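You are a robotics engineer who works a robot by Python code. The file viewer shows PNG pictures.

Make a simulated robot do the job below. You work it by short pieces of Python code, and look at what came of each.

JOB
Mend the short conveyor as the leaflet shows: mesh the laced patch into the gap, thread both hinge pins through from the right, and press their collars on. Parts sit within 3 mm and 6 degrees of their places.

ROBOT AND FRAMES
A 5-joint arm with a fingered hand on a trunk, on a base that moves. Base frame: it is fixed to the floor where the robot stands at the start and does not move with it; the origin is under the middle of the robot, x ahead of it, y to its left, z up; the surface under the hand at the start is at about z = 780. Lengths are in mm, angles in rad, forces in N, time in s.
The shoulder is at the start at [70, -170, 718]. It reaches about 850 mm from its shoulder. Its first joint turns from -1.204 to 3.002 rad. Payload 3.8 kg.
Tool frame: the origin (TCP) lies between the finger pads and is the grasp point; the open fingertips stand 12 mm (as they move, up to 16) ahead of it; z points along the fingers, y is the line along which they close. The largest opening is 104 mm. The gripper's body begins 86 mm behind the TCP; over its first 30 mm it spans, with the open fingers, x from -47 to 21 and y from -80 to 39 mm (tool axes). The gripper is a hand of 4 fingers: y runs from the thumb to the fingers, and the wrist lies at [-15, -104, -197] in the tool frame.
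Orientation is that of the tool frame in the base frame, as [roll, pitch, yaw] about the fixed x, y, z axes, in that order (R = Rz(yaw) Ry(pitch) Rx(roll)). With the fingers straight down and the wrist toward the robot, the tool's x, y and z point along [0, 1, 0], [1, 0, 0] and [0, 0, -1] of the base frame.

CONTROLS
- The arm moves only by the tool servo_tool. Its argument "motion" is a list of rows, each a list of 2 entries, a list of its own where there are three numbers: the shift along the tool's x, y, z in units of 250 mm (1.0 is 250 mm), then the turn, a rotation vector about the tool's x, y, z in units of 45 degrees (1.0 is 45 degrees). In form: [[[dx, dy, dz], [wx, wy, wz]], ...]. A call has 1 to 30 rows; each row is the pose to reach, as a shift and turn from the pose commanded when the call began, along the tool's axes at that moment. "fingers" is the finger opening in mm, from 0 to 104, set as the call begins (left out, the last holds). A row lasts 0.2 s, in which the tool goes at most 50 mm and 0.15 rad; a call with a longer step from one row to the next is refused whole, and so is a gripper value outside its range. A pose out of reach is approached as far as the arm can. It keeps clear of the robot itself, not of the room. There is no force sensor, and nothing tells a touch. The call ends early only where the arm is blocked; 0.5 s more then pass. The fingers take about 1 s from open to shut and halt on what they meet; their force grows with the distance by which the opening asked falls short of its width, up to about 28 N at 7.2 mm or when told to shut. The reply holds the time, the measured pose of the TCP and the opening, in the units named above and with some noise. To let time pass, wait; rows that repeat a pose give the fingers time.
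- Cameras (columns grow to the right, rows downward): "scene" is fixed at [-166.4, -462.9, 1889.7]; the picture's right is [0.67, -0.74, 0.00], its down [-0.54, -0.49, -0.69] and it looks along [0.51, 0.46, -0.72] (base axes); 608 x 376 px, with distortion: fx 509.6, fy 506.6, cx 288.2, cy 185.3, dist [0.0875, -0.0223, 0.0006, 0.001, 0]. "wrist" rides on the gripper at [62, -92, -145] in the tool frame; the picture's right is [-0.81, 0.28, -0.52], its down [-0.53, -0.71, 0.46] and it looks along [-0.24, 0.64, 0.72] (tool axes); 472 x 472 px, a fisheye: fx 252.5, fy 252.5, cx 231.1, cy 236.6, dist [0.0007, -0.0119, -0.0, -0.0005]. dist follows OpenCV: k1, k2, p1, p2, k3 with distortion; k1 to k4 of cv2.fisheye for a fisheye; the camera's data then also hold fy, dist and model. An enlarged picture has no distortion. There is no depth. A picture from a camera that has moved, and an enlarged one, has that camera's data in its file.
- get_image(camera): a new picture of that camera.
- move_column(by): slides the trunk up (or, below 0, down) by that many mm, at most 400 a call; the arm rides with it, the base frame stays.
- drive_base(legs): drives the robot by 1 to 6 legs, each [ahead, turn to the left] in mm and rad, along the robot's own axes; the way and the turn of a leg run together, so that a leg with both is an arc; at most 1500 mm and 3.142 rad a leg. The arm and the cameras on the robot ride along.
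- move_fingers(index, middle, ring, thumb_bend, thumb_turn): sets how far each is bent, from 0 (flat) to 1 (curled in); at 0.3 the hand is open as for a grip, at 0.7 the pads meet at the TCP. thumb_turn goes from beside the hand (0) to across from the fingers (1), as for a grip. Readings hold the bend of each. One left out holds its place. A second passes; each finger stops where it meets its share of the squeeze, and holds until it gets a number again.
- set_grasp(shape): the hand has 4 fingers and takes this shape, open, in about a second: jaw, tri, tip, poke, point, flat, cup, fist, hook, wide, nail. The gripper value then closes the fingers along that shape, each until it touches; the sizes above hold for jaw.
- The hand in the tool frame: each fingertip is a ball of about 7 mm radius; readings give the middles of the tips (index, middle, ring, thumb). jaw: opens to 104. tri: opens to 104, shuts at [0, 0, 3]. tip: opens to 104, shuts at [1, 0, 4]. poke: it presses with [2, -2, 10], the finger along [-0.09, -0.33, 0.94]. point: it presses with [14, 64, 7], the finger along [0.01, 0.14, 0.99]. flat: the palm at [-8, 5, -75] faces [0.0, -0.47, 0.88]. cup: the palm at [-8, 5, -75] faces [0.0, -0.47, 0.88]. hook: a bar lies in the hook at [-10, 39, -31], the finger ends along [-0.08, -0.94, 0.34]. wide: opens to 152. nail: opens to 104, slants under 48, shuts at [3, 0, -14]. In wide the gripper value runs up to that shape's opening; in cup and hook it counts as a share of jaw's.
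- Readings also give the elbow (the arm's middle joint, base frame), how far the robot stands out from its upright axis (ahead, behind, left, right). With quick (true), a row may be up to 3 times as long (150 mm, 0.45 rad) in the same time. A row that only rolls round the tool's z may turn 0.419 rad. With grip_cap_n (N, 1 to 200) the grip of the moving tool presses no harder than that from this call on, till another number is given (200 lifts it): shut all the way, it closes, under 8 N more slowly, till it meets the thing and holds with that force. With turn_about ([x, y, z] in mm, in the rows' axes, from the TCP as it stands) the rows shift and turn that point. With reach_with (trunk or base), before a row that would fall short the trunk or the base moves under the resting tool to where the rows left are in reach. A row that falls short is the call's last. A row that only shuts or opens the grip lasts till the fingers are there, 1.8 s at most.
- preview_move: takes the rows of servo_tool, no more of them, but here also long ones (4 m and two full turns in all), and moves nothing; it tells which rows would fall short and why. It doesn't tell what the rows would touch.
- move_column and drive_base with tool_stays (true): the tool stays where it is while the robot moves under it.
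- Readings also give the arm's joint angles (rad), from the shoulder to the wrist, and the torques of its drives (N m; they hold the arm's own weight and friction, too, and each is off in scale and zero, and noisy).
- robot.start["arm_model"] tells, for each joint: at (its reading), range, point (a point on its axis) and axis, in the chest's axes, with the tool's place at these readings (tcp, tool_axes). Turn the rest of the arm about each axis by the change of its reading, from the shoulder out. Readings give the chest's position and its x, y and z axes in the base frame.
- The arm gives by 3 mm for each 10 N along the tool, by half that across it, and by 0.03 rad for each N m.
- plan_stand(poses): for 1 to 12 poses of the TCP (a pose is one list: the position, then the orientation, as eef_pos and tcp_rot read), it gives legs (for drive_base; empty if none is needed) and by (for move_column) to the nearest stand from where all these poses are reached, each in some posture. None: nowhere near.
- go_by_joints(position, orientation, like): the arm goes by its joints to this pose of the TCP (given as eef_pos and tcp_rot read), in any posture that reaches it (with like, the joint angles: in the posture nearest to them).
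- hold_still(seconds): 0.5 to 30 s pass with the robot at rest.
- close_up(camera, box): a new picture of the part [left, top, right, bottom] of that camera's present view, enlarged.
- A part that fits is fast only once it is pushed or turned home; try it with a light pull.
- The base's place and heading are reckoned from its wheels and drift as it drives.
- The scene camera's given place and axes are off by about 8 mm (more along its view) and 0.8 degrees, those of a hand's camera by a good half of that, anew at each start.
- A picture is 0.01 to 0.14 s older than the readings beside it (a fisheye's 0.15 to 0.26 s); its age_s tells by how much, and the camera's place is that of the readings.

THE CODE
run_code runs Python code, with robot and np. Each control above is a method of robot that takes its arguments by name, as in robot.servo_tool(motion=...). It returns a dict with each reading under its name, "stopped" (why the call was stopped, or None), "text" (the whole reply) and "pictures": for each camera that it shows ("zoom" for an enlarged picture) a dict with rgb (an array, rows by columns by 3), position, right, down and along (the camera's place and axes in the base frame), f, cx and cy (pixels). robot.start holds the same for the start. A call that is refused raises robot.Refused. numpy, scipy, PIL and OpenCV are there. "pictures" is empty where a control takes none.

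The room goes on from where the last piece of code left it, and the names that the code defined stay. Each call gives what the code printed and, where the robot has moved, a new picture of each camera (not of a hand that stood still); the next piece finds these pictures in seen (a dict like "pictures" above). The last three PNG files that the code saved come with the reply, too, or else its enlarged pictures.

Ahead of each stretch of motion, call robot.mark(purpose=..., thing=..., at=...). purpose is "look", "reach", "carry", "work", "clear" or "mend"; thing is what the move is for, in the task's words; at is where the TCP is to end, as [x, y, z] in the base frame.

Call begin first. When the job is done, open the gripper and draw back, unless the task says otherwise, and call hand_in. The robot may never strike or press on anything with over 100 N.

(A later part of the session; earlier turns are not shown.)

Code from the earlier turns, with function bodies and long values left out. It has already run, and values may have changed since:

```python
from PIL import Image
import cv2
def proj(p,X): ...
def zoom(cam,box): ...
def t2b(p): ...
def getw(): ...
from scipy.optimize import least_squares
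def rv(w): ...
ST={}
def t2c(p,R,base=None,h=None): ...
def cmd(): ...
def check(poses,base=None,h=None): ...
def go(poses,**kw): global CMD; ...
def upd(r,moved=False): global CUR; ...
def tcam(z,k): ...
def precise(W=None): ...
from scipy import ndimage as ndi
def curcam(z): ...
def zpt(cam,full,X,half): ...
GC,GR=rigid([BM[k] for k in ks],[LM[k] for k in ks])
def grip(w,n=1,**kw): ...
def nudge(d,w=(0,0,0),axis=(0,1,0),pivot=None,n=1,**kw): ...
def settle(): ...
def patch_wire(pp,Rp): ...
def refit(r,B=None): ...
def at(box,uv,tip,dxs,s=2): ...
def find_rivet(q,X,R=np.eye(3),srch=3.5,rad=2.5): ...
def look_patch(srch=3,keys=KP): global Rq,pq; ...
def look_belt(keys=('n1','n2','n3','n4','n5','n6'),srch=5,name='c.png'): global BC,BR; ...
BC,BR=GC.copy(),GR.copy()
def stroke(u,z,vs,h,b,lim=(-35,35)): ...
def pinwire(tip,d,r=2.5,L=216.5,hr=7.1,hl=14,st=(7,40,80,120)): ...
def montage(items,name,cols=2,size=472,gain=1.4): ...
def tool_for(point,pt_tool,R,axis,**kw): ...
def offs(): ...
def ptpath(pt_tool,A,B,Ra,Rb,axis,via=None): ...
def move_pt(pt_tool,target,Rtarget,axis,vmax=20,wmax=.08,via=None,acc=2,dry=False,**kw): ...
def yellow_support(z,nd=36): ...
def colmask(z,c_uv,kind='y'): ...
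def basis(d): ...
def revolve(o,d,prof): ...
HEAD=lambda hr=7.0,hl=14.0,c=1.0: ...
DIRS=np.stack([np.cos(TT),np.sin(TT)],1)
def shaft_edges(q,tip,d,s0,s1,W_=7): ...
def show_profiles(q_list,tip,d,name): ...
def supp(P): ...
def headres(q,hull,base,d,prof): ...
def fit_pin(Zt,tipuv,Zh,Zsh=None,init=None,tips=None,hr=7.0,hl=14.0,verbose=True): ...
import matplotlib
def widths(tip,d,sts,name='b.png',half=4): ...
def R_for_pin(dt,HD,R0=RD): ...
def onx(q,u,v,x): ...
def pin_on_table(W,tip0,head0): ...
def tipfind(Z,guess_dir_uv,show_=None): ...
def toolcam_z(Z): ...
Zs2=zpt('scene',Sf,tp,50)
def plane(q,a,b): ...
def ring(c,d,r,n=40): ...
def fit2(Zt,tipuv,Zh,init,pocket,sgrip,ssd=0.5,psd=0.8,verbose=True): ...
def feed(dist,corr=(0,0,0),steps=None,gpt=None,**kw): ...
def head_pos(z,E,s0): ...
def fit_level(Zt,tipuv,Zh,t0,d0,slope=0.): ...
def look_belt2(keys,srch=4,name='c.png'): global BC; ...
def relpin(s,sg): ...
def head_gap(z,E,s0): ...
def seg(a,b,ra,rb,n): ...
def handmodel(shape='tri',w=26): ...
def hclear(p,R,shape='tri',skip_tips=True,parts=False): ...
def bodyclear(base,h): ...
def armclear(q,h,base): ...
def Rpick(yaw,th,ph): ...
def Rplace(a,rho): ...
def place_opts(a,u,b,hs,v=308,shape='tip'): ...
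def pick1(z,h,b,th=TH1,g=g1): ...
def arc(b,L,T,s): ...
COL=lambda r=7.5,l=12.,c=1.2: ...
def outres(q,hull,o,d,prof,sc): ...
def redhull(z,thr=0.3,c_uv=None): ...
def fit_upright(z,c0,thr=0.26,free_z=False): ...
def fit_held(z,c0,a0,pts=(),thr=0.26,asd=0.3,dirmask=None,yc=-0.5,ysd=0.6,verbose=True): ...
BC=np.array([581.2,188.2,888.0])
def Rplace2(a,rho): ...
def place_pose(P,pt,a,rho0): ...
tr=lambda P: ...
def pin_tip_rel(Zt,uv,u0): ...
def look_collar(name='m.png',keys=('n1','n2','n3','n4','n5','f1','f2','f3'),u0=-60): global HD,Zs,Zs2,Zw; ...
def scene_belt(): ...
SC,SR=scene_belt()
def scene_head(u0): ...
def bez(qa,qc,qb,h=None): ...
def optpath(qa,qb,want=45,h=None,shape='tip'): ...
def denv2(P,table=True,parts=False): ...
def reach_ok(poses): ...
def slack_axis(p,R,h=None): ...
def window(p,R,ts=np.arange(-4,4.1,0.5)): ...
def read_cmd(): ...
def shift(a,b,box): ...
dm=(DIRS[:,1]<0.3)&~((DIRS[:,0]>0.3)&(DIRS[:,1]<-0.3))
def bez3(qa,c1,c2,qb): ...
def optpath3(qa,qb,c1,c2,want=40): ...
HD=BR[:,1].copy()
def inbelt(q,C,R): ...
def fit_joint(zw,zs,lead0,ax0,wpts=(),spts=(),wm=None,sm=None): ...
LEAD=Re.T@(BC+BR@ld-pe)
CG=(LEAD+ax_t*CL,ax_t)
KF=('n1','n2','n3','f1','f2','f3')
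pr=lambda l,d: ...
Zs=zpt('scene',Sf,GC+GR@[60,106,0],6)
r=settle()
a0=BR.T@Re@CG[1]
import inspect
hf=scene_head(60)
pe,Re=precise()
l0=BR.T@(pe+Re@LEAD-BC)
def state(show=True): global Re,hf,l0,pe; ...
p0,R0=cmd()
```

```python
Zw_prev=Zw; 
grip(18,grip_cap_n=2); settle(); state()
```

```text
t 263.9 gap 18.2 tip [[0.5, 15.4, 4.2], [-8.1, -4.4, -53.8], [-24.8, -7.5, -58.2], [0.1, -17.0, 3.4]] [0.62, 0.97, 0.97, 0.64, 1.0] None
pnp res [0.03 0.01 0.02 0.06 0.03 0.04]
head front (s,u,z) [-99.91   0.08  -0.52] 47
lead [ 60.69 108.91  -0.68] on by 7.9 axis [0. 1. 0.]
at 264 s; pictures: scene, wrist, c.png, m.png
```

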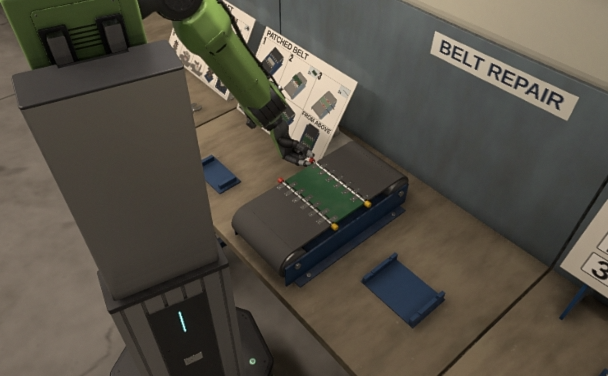

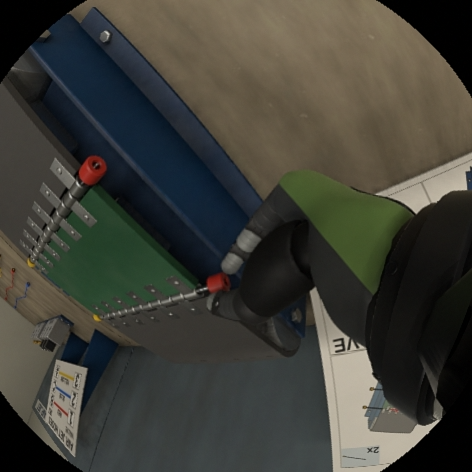

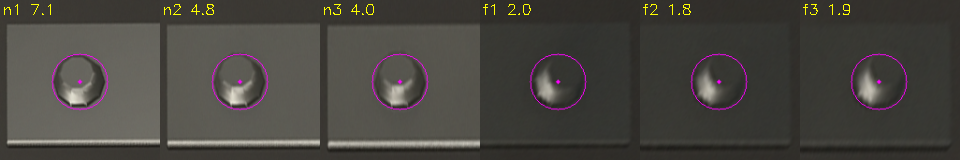

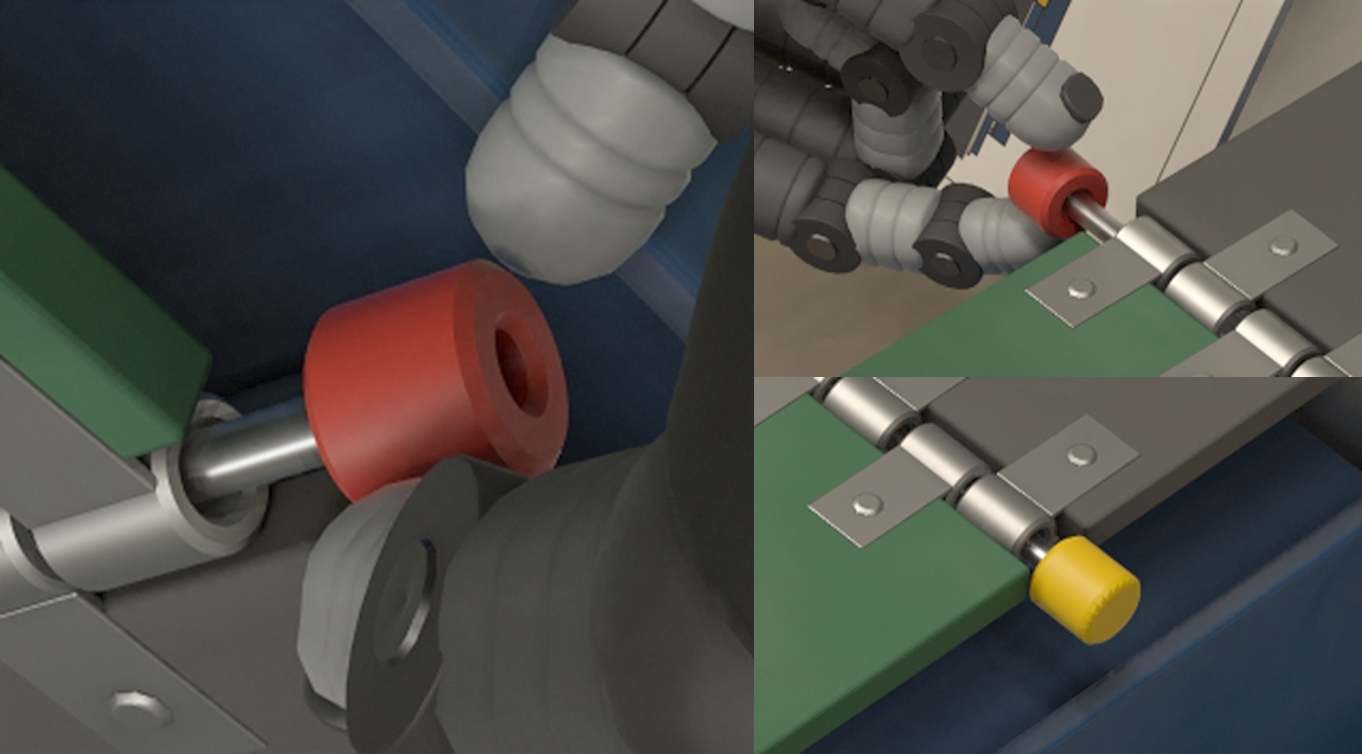

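```python
import os
print(np.round(DIRS[dm],2).tolist())
qw=inbelt(curcam(Zw),BC,BR); qs=inbelt(tcam(Zs,'s'),SC,SR)
print(Zw['rgb'].shape,Zs['rgb'].shape,qw['position'],qs['position'])
wm=~((DIRS[:,1]>0.8)); 
ldc,axc=fit_joint(Zw,Zs,np.array([60.2,108.5,-.5]),np.array([0,1.,0]),wm=wm,sm=np.ones(len(DIRS),bool))
```

```text
[[1.0, 0.0], [0.99, 0.13], [0.97, 0.26], [-0.97, 0.26], [-0.99, 0.13], [-1.0, 0.0], [-0.99, -0.13], [-0.97, -0.26], [-0.92, -0.38], [-0.87, -0.5], [-0.79, -0.61], [-0.71, -0.71], [-0.61, -0.79], [-0.5, -0.87], [-0.38, -0.92], [-0.26, -0.97], [-0.13, -0.99], [-0.0, -1.0], [0.13, -0.99], [0.26, -0.97], [0.97, -0.26], [0.99, -0.13]]
(472, 472, 3) (378, 608, 3) [-43.97 233.55 108.59] [-670.54 -671.02 1004.68]
lead [ 59.88 107.66   0.35] axis deg (u,z) [ 8.01 -9.85] cost 26.1
at 264 s; pictures: a.png, b.png
```

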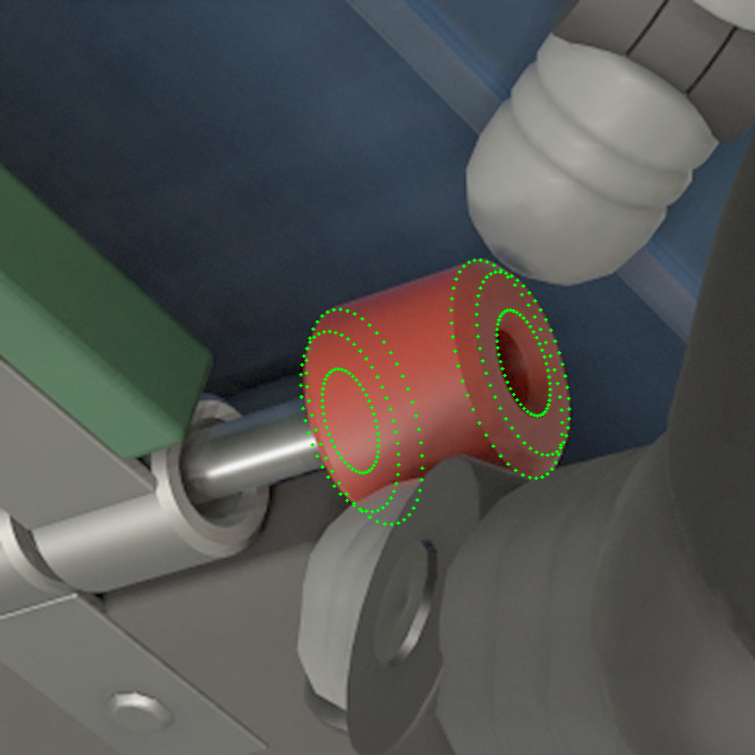

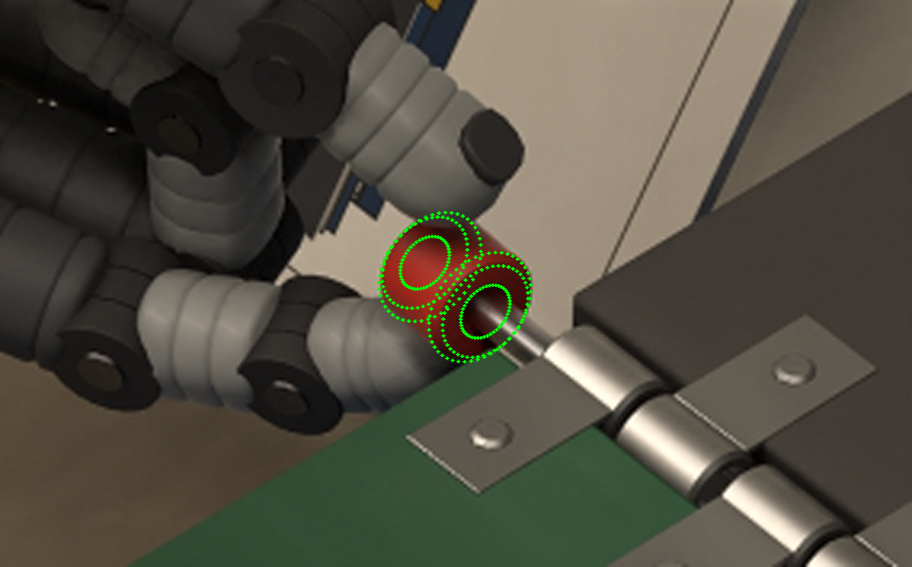

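```python
z1=zoom('wrist',[70,146,118,194]); z2=zoom('wrist',[198,262,238,302])
g=lambda z:(255*(cv2.resize(z['rgb'],(760,760),interpolation=cv2.INTER_CUBIC)/255.)**(1/1.6)).astype(np.uint8)
Image.fromarray(np.hstack([g(z1),g(z2)])).save('z.png')
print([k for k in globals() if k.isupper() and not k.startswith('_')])
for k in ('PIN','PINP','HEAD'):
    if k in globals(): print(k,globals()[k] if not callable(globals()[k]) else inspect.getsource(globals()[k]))
```

```text
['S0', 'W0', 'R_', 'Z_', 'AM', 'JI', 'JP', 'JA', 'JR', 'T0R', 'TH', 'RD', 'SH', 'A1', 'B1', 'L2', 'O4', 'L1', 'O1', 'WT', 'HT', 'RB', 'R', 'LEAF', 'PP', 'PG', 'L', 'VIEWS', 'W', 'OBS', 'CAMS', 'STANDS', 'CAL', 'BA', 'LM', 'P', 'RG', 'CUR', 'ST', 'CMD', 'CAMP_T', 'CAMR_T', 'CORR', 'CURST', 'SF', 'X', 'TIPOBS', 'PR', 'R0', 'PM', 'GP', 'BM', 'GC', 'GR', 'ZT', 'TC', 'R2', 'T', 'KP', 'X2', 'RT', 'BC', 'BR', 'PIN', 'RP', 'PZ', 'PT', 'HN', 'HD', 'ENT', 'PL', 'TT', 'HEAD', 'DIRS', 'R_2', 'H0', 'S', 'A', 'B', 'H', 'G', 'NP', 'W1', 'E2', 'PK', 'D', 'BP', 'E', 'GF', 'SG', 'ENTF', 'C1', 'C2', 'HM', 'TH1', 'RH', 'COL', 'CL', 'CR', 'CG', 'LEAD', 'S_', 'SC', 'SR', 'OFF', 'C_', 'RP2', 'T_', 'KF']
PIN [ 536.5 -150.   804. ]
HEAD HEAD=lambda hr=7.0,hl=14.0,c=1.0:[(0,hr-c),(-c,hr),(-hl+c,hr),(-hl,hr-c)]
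at 264 s; pictures: z.png
```

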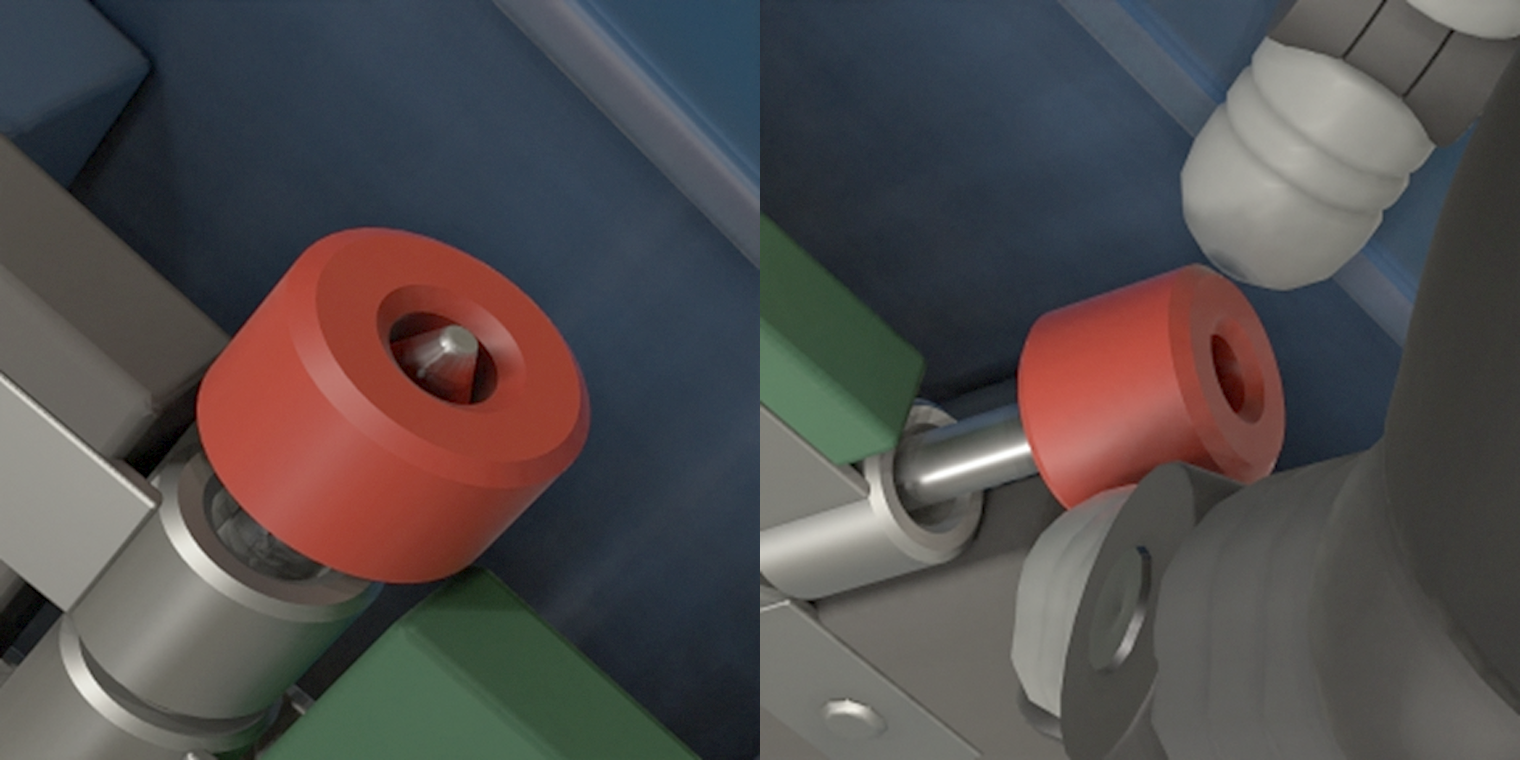

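```python
def ringpts(c,d,r,n=72):
    a,b=basis(d); t=np.linspace(0,2*np.pi,n,endpoint=False); N=np.outer(np.cos(t),a)+np.outer(np.sin(t),b); return c+r*N,N
def edge_model(q,lead,d,sh):
    """3D edge points that can be seen, each with a neighbour along the edge. sh=(R,L,c,rc,rb,cb)"""
    R_,L_,c_,rc,rb,cb=sh; C=q['position']; rear=lead+d*L_; sg=np.sign((C-rear)@d); f0=rear if sg>0 else lead; dd=d*sg; out=[]
    def add(P,N,m,k):
        T=np.cross(dd,N); out.append((P,P+T*.05,m,np.full(len(P),k)))
    P,N=ringpts(f0,d,R_-c_); add(P,N,np.ones(len(P),bool),0)
    P,N=ringpts(f0-dd*c_,d,R_); V=C-P; add(P,N,((N+dd)*V).sum(1)>0.1*np.linalg.norm(V,axis=1),1)
    P,N=ringpts(f0,d,rc,36); add(P,N,np.ones(len(P),bool),2)
    P,N=ringpts(f0-dd*cb,d,rb,36); V=C-P; add(P,N,(N*V).sum(1)<-0.1*np.linalg.norm(V,axis=1),3)
    P,N=ringpts(f0-dd*(L_-c_),d,R_); V=C-P; add(P,N,((N*V).sum(1)>0)&(((N-dd)*V).sum(1)<0),4)
    P,N=ringpts(f0-dd*L_,d,R_-c_); V=C-P; add(P,N,((N-dd)*V).sum(1)>0,5)
    v=C-lead; v-=d*(v@d); D_=np.linalg.norm(v); v/=D_; w=np.cross(d,v); ca=R_/D_
    for s_ in (1,-1):
        n_=v*ca+w*s_*np.sqrt(1-ca*ca); P=np.array([lead+d*t+n_*R_ for t in np.linspace(c_+.5,L_-c_-.5,14)]); out.append((P,P+d*.05,np.ones(len(P),bool),np.full(len(P),6)))
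    return [np.concatenate(x) for x in zip(*out)]
def edge_obs(z,q,lead,d,sh,srch):
    im=ndi.gaussian_filter(z['rgb'].astype(float),(1.,1.,0)); P,P2,m,k=edge_model(q,lead,d,sh); U=proj(q,P); T=proj(q,P2)-U; T/=np.linalg.norm(T,axis=1)[:,None]; N=T[:,::-1]*[1,-1]
    ts=np.arange(-srch-1,srch+1.01,.25); red=(im[...,0]-im[...,1])/(im[...,0]+im[...,1]+8); O=U.copy(); ok=m.copy(); st=np.zeros(len(U))
    for i in np.where(m)[0]:
        S_=U[i]+np.outer(ts,N[i]); pf=np.mean([[ndi.map_coordinates(im[...,ch],(S_+T[i]*j)[:,::-1].T,order=1) for ch in range(3)] for j in (-2,-1,0,1,2)],0)
        rr=ndi.map_coordinates(red,S_[:,::-1].T,order=1); g=np.linalg.norm(np.gradient(pf,.25,axis=1),axis=0); j=4+np.argmax(g[4:-4]); st[i]=g[j]
        ok[i]=(rr.max()>0.27) and 4<j<len(ts)-5 and g[j]>1.3
        O[i]=S_[j]
    return O,N,ok,k
SHP=np.array([7.45,13.5,1.1,3.6,2.7,0.9])
def edge_fit(views,lead,d,sh=None,free_sh=False,fix_d=False,srchs=(6,4,3,2.5),name='a.png',prior=None,quiet=False):
    sh=SHP.copy() if sh is None else sh; lead=np.array(lead,float); d=np.array(d,float)
    for sr in srchs:
        obs=[edge_obs(z,q,lead,d,sh,sr) for z,q,w in views]
        def un(x):
            dn=d+(0 if fix_d else 1)*np.array([x[3],0,x[4]])*.02; dn/=np.linalg.norm(dn); return lead+x[:3],dn,sh+(x[5:11] if free_sh else 0)
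        def f(x):
            l,dn,s2=un(x); o=[]
            for vi,((z,q,w),(O,N,ok,k)) in enumerate(zip(views,obs)):
                U=proj(q,edge_model(q,l,dn,s2)[0])+(x[11:13] if vi else 0); o.append(w*((U-O)*N).sum(1)[ok])
            o+=[x[3:5]*1e-2,x[5:11]*(1 if not free_sh else .3),x[11:13]*.15]
            if prior is not None: o.append((l-prior[0])/prior[1])
            return np.concatenate(o)
        s=least_squares(f,np.zeros(13),loss='cauchy',f_scale=0.7); lead,d,sh=un(s.x)
    if not quiet: print('lead',lead,'axis deg (u,z)',np.degrees(d[[0,2]]),'n',[int(o[2].sum()) for o in obs],'rms %.2f'%np.sqrt(np.median(s.fun**2)*2.2),'shift',s.x[11:13],sh if free_sh else '')
    ims=[]
    for vi,((z,q,w),(O,N,ok,k)) in enumerate(zip(views,obs)):
        sc=720/z['rgb'].shape[0]; im=(255*(cv2.resize(z['rgb'],None,fx=sc,fy=sc,interpolation=cv2.INTER_CUBIC)/255.)**(1/1.5)).astype(np.uint8)[:720]; P,_,m,_=edge_model(q,lead,d,sh); U=proj(q,P)+(s.x[11:13] if vi else 0)
        for u,o in zip(U[m],ok[m]): cv2.circle(im,tuple(int(round(v)) for v in ((u+.5)*sc-.5)),1,(0,255,0) if o else (0,160,255),-1)
        c=int(U[m][:,0].mean()*sc); l_=max(0,min(c-360,im.shape[1]-720)); ims.append(im[:,l_:l_+720])
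    Image.fromarray(np.hstack(ims)).save(name); return lead,d,sh
q1=inbelt(curcam(z1),BC,BR)
ln,dn_,shn=edge_fit([(z1,q1,1.)],[-60,101.6,-.5],[0,1.,0],srchs=(14,10,6,4,3,2.5),free_sh=True,prior=(np.array([-60,101.6,-.5]),np.array([.1,.1,.1])*10))
```

```text
lead [-59.76 101.39  -0.28] axis deg (u,z) [-0.01  0.06] n [231] rms 0.11 shift [0. 0.] [ 7.5  13.02  1.01  3.67  2.65  0.99]
at 264 s; pictures: a.png
```

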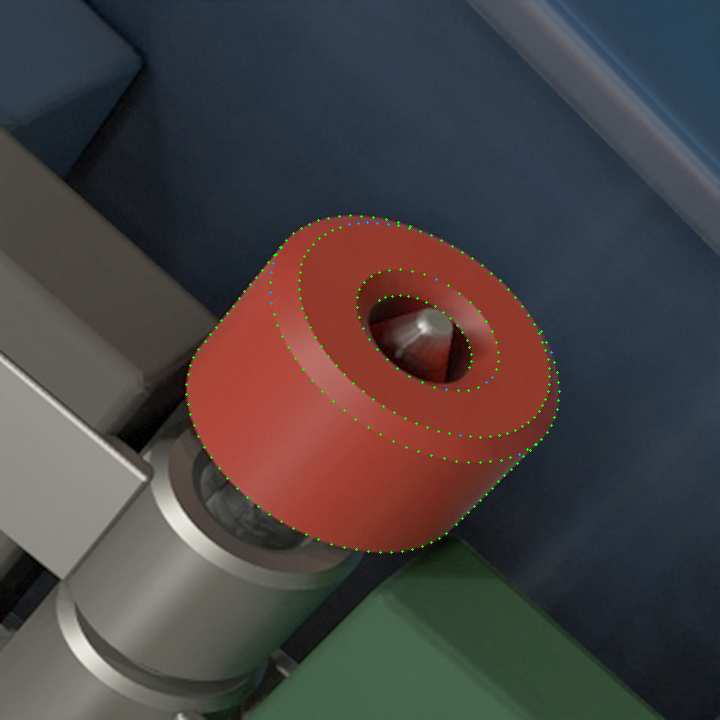

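```python
SHP=np.array([7.5,13.,1.,3.65,2.65,1.]); CR,CL=7.5,13.
q2=inbelt(curcam(z2),BC,BR); qs=inbelt(tcam(Zs,'s'),SC,SR)
lf,df,_=edge_fit([(z2,q2,1.),(Zs,qs,.7)],ldc+[0,.3,0],axc,srchs=(10,6,4,3,2.5))
lf1,df1,_=edge_fit([(z2,q2,1.)],lf,df,srchs=(4,3,2.5),name='x.png')
qp=inbelt(curcam(Zw_prev),BC,BR)
lp,dp,_=edge_fit([(Zw_prev,qp,1.)],[60.5,108.7,-.5],[0.02,1,0],srchs=(10,6,4,3,2.5),name='b.png')
pe,Re=precise(); tips=np.array(CUR['fingertips']); TB=(pe+tips@Re.T-BC)@BR; print(TB)
for t in TB[[0,3]]:
    v=t-lf; a=v@df; print('along',a,'radial',np.linalg.norm(v-a*df),v-a*df)
```

```text
lead [ 59.94 107.97   0.14] axis deg (u,z) [ 8.6  -9.34] n [192, 179] rms 0.21 shift [ 0.77 -0.96] 
lead [ 59.94 107.97   0.13] axis deg (u,z) [ 8.57 -9.35] n [192] rms 0.02 shift [0. 0.] 
lead [ 60.48 108.52  -0.47] axis deg (u,z) [1.49 2.71] n [124] rms 0.32 shift [0. 0.] 
[[ 60.99 120.31 -16.22]
 [ 52.06 171.88   8.28]
 [ 66.4  182.93  14.04]
 [ 61.57 117.6   16.07]]
along 14.857424282948436 radial 14.152591526742729 [ -1.18  -2.15 -13.94]
along 7.033453979839176 radial 17.311247308648074 [ 0.57  2.77 17.08]
at 264 s; pictures: a.png, x.png, b.png
```

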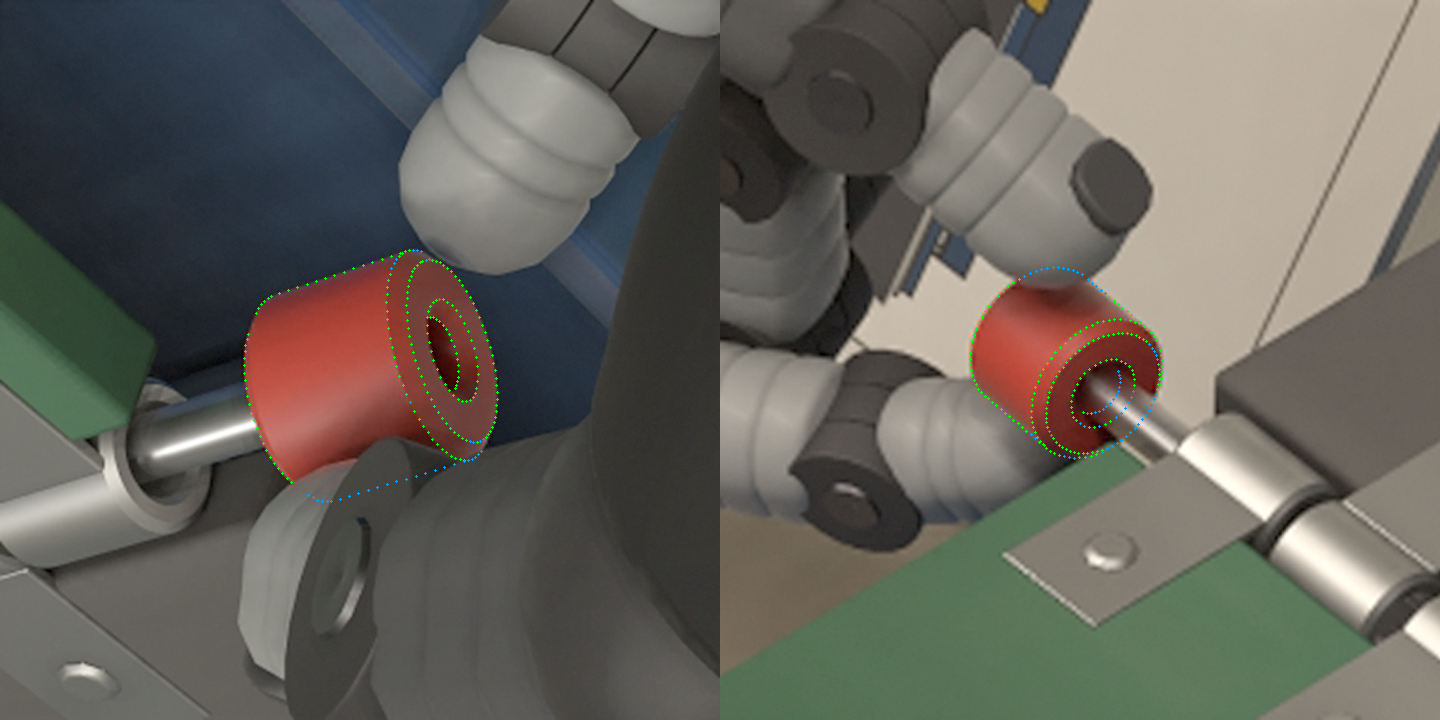

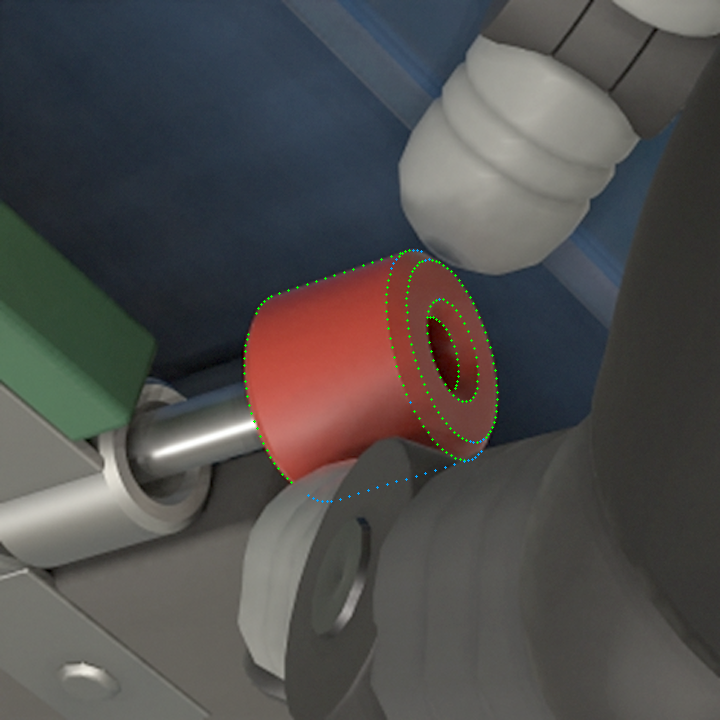

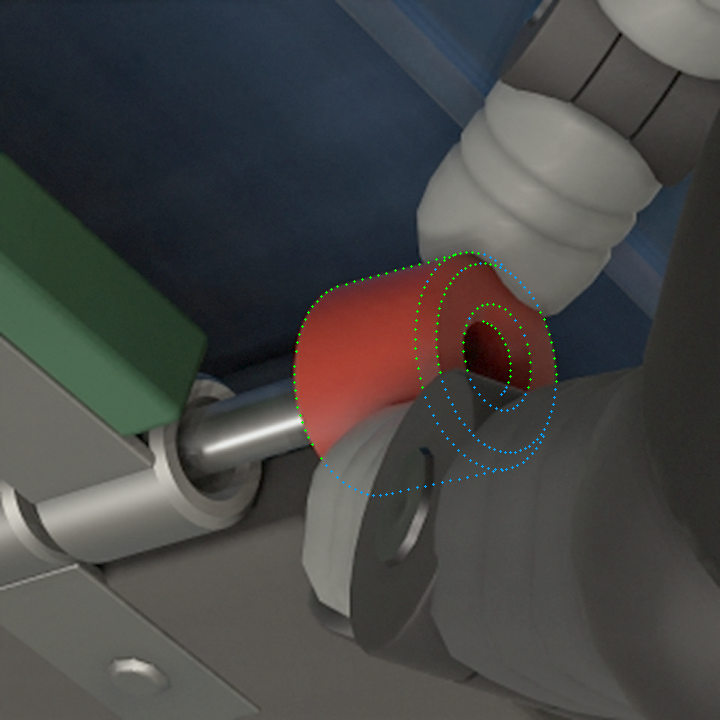

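```python
z3=zoom('wrist',[88,158,110,180]); q3=inbelt(curcam(z3),BC,BR)
sc=900/472; im=(255*(cv2.resize(z3['rgb'],None,fx=sc,fy=sc,interpolation=cv2.INTER_CUBIC)/255.)**(1/1.8)).astype(np.uint8); im2=im.copy()
for s_,r_,col in [(116.4,.75,(0,255,0)),(112.4,2.5,(0,255,255)),(110.4,2.5,(255,255,0)),(108.4,2.5,(255,0,255))]:
    for u in proj(q3,ringpts(ln+dn_*(s_-ln[1]),dn_,r_,48)[0]): cv2.circle(im2,tuple(int(round(v)) for v in ((u+.5)*sc-.5)),1,col,-1)
Image.fromarray(np.hstack([im,im2])).save('z.png')
# pin edges, held and free
def pin_off(z,q,s_list,u0=60.25,z0=-.3):
    im=ndi.gaussian_filter(z['rgb'].astype(float),(.7,.7,0)); out=[]
    c=np.array([u0,np.mean(s_list),z0]); v=q['position']-c; v[1]=0; v/=np.linalg.norm(v); w=np.cross([0,1,0],v); ts=np.arange(-6,6,.02)
    pf=np.mean([[ndi.map_coordinates(im[...,ch],proj(q,np.array([u0,s,z0])+np.outer(ts,w))[:,::-1].T,order=1) for ch in range(3)] for s in s_list],0)
    return ts,pf,w
import matplotlib; matplotlib.use('Agg')
```

```text
Traceback (most recent call last):
  File "code226", line 12, in <module>
    import matplotlib; matplotlib.use('Agg')
    ^^^^^^^^^^^^^^^^^
ModuleNotFoundError: No module named 'matplotlib'
at 264 s; pictures: z.png
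```

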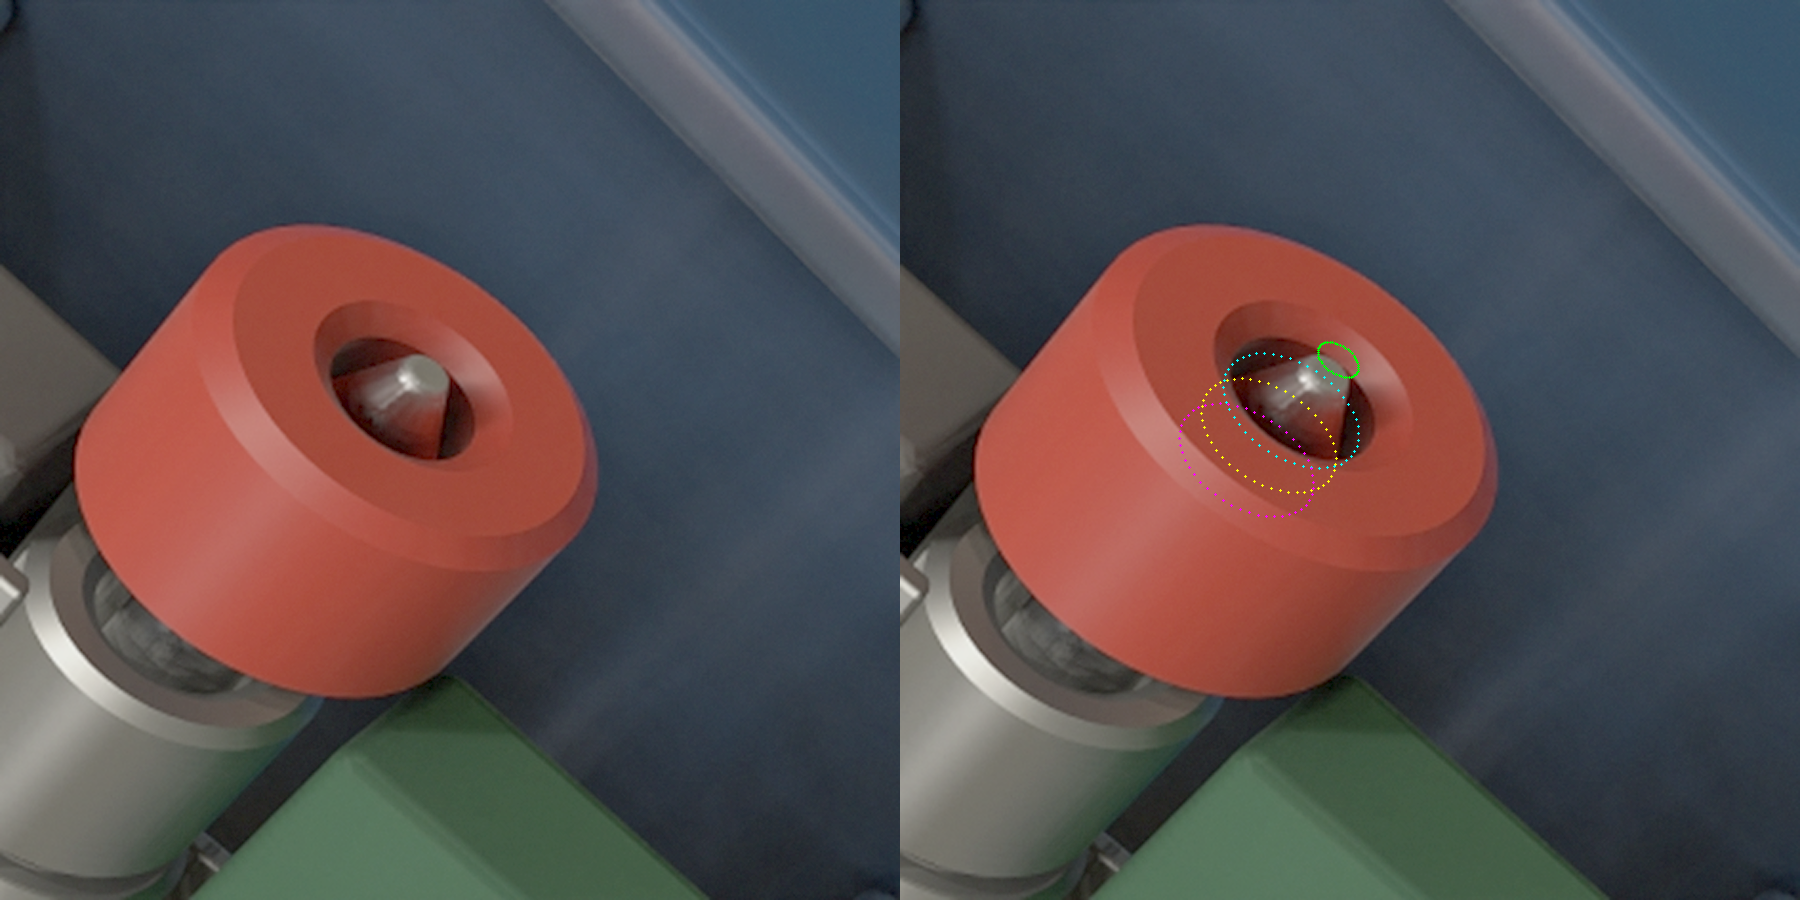

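```python
def state2(l_guess=None,d_guess=None,srchs=(12,8,5,3,2.5)):
    global hf,lf,df,pe,Re,HD,TB,Zw,Zs,Zs2
    ob,W=look_belt(keys=KF,srch=5); HD=BR[:,1].copy(); pe,Re=precise()
    lg=lf if l_guess is None else np.array(l_guess,float); dg=df if d_guess is None else np.array(d_guess,float); dg=dg/np.linalg.norm(dg)
    Zw=zpt('wrist',W,BC+BR@(lg+dg*5),22); Sf=robot.get_image(camera='scene')['pictures']['scene']; Zs=zpt('scene',Sf,GC+GR@[60,112,0],12)
    qw=inbelt(curcam(Zw),BC,BR); qs=inbelt(tcam(Zs,'s'),SC,SR)
    import io,contextlib
    with contextlib.redirect_stdout(io.StringIO()):
        l1,d1=fit_joint(Zw,Zs,lg,dg,wm=(DIRS[:,1]<0.3),sm=(np.abs(DIRS[:,1]+0.98)>0.12))
    lf,df,_=edge_fit([(Zw,qw,1.),(Zs,qs,.5)],l1,d1,srchs=srchs,name='m.png'); hf=scene_head(60)
    TB=(pe+np.array(CUR['fingertips'])@Re.T-BC)@BR
    print('to go %.1f'%(lf[1]-hf[0]-201.6),'rear',lf+df*13,'index',TB[0],'thumb',TB[3],'tcp',BR.T@(pe-BC))
print(BR.T@(pe-BC))
CMD=list(t2c(*read_cmd())); p0,R0=cmd(); print('cmd-true',BR.T@(p0-pe))
def slide(ds,**kw):
    p0,R0=cmd(); A=p0+R0@LEAD; out=[tool_for(A+BR@np.array(d,float),LEAD,R0,HD) for d in ds]; check(out); return go(out,**kw)
robot.mark(purpose='work',thing='far collar',at=t2b(p0+BR@[-1.4,-6.5,1.5]).tolist())
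slide([(-.7,-.6,.8),(-1.3,-1.8,1.5)]); settle(); state2(lf+[0,-1.5,0],[.03,1,-.03])
```

```text
[ 60.3  122.71  -0.45]
cmd-true [-1.55 -0.75  0.71]
rows 2 max res 0.0000 min margin 0.36 min clear 82
t 265.0 at [639.9  307.96 887.9 ] err [ 0.51  0.49 -1.17] rot err [-0.17  0.11  0.04] gap 18.3
pnp res [0.06 0.01 0.07 0.05 0.02 0.08]
lead [ 59.92 107.98   0.21] axis deg (u,z) [ 8.55 -9.46] n [191, 174] rms 0.18 shift [ 1.1  -0.99] 
head front (s,u,z) [-99.94   0.13  -0.51] 47
to go 6.3 rear [ 61.86 120.66  -1.94] index [ 59.36 118.29 -14.62] thumb [ 59.84 115.63  17.68] tcp [ 58.62 120.71   1.15]
at 266 s; pictures: scene, wrist, a.png, b.png, m.png
```

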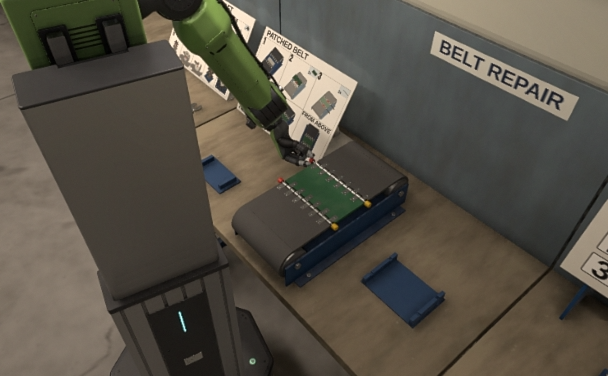

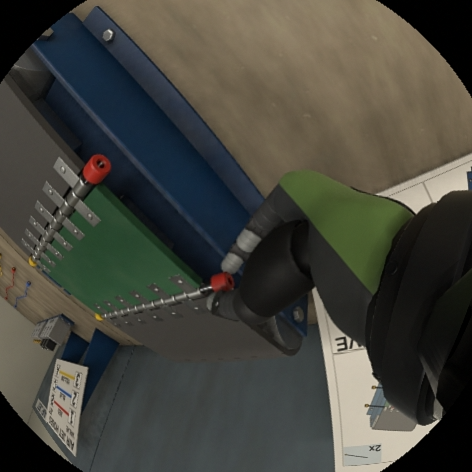

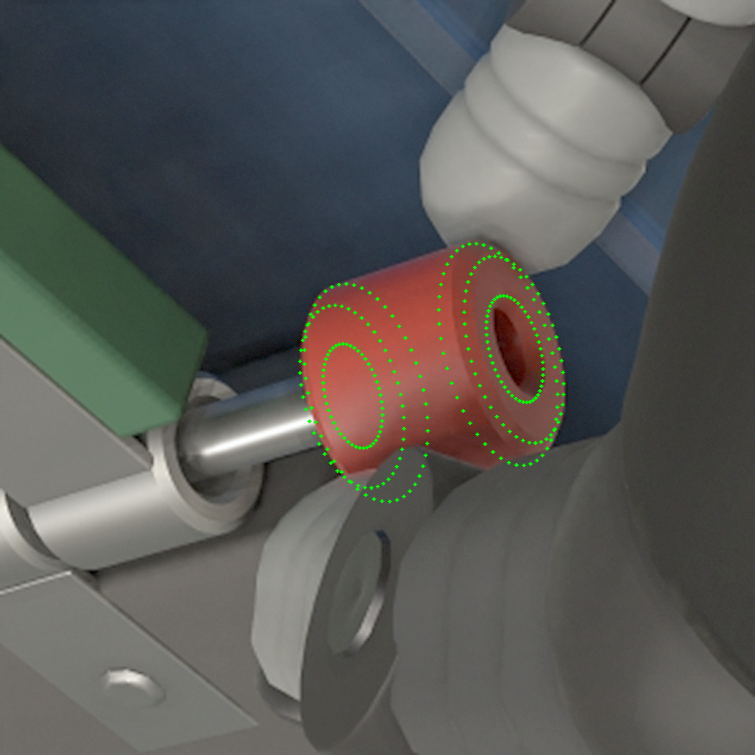

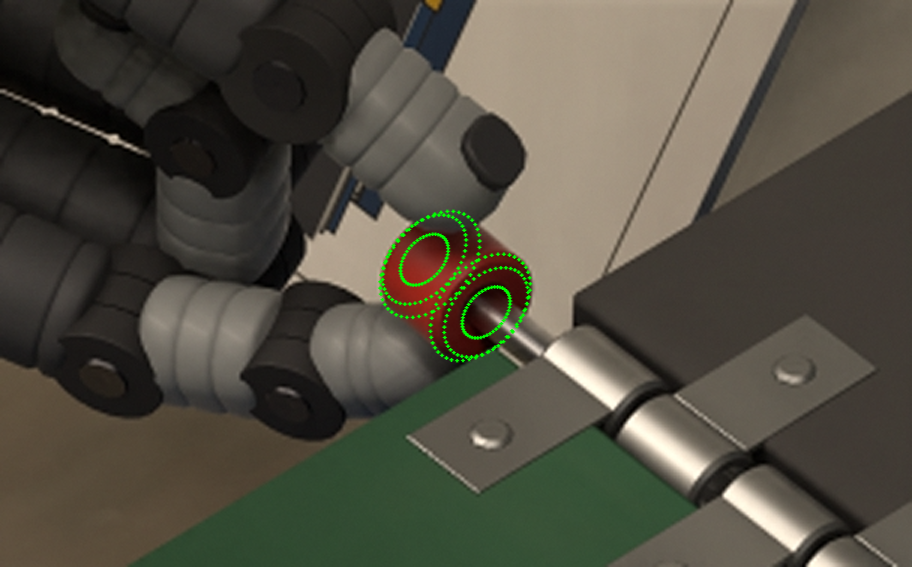

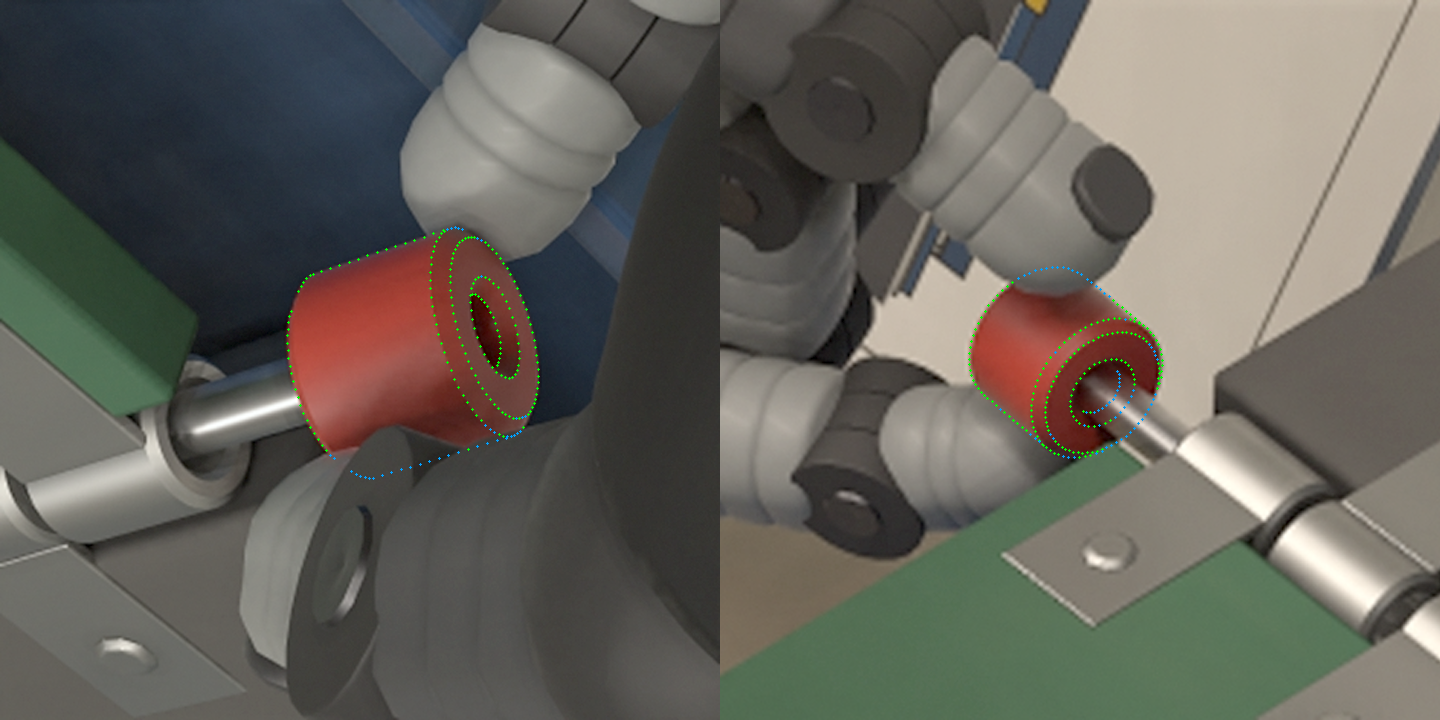

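```python
W=getw()['pictures']['wrist']; Sf=robot.get_image(camera='scene')['pictures']['scene']
zw=zpt('wrist',W,BC+BR@[60,118,0],34); zs=zpt('scene',Sf,GC+GR@[60,120,0],12)
qw=inbelt(curcam(zw),BC,BR); qs=inbelt(tcam(zs,'s'),SC,SR)
def sph(q,c,r,n=60):
    v=c-q['position']; v/=np.linalg.norm(v); return ringpts(c,v,r,n)[0]
def ov(z,q,sets,H=800,sh=(0,0)):
    sc=H/z['rgb'].shape[0]; im=(255*(cv2.resize(z['rgb'],None,fx=sc,fy=sc,interpolation=cv2.INTER_CUBIC)/255.)**(1/1.5)).astype(np.uint8)[:H]
    for P,col in sets:
        for u in proj(q,P)+sh: cv2.circle(im,tuple(int(round(v)) for v in ((u+.5)*sc-.5)),1,col,-1)
    return im
S_1=lambda q:[(sph(q,TB[0],7),(0,255,0)),(sph(q,TB[3],7),(255,255,0)),(TB[[0,3]],(255,0,255))]
Image.fromarray(np.hstack([ov(zw,qw,S_1(qw)),ov(zs,qs,S_1(qs),sh=(1,-1))[:,250:1050]])).save('z.png')
```

```text
at 266 s; pictures: z.png
```

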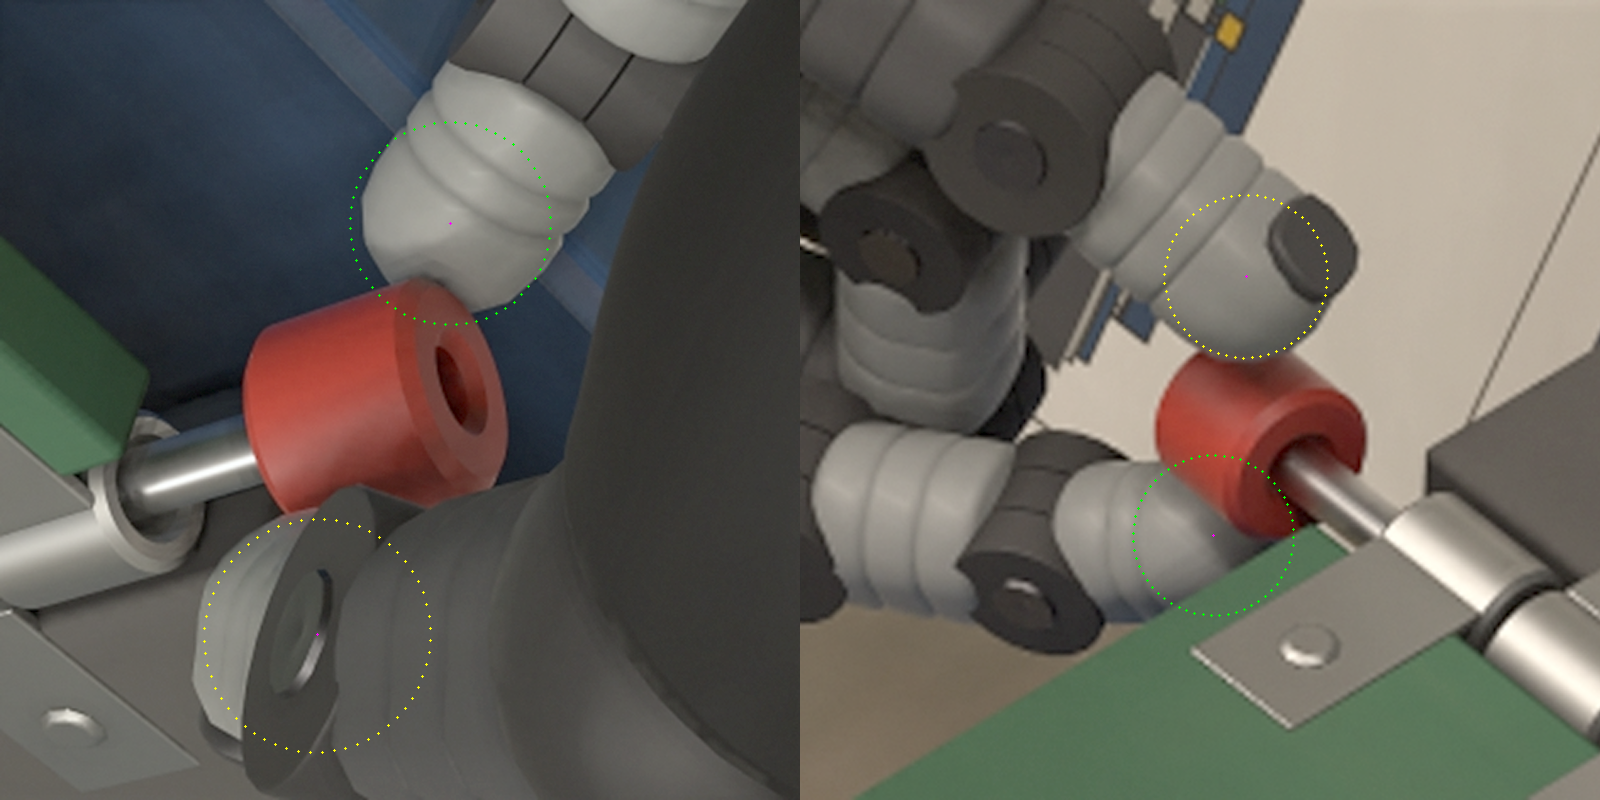

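```python
slide([(2.,0,-.3),(3.1,0,-.2),(2.2,-.5,.7),(1.1,-1.6,1.5)]); settle(); state2(lf+[0,-1.,0],[.03,1,-.03])
os.remove('a.png'); os.remove('b.png'); os.remove('c.png')
```

```text
rows 4 max res 0.0000 min margin 0.36 min clear 81
t 266.7 at [640.11 306.38 889.5 ] err [-0.38  0.48 -1.07] rot err [0.03 0.09 0.1 ] gap 18.3
pnp res [0.03 0.04 0.07 0.04 0.03 0.05]
lead [ 60.27 106.64  -0.19] axis deg (u,z) [-1.87 -0.27] n [203, 178] rms 0.23 shift [ 0.96 -0.66] 
head front (s,u,z) [-100.      0.36   -0.48] 48
to go 5.0 rear [ 59.84 119.63  -0.25] index [ 59.71 117.69 -13.49] thumb [ 59.99 114.9   18.8 ] tcp [ 58.87 120.04   2.28]
at 267 s; pictures: scene, wrist, m.png
```

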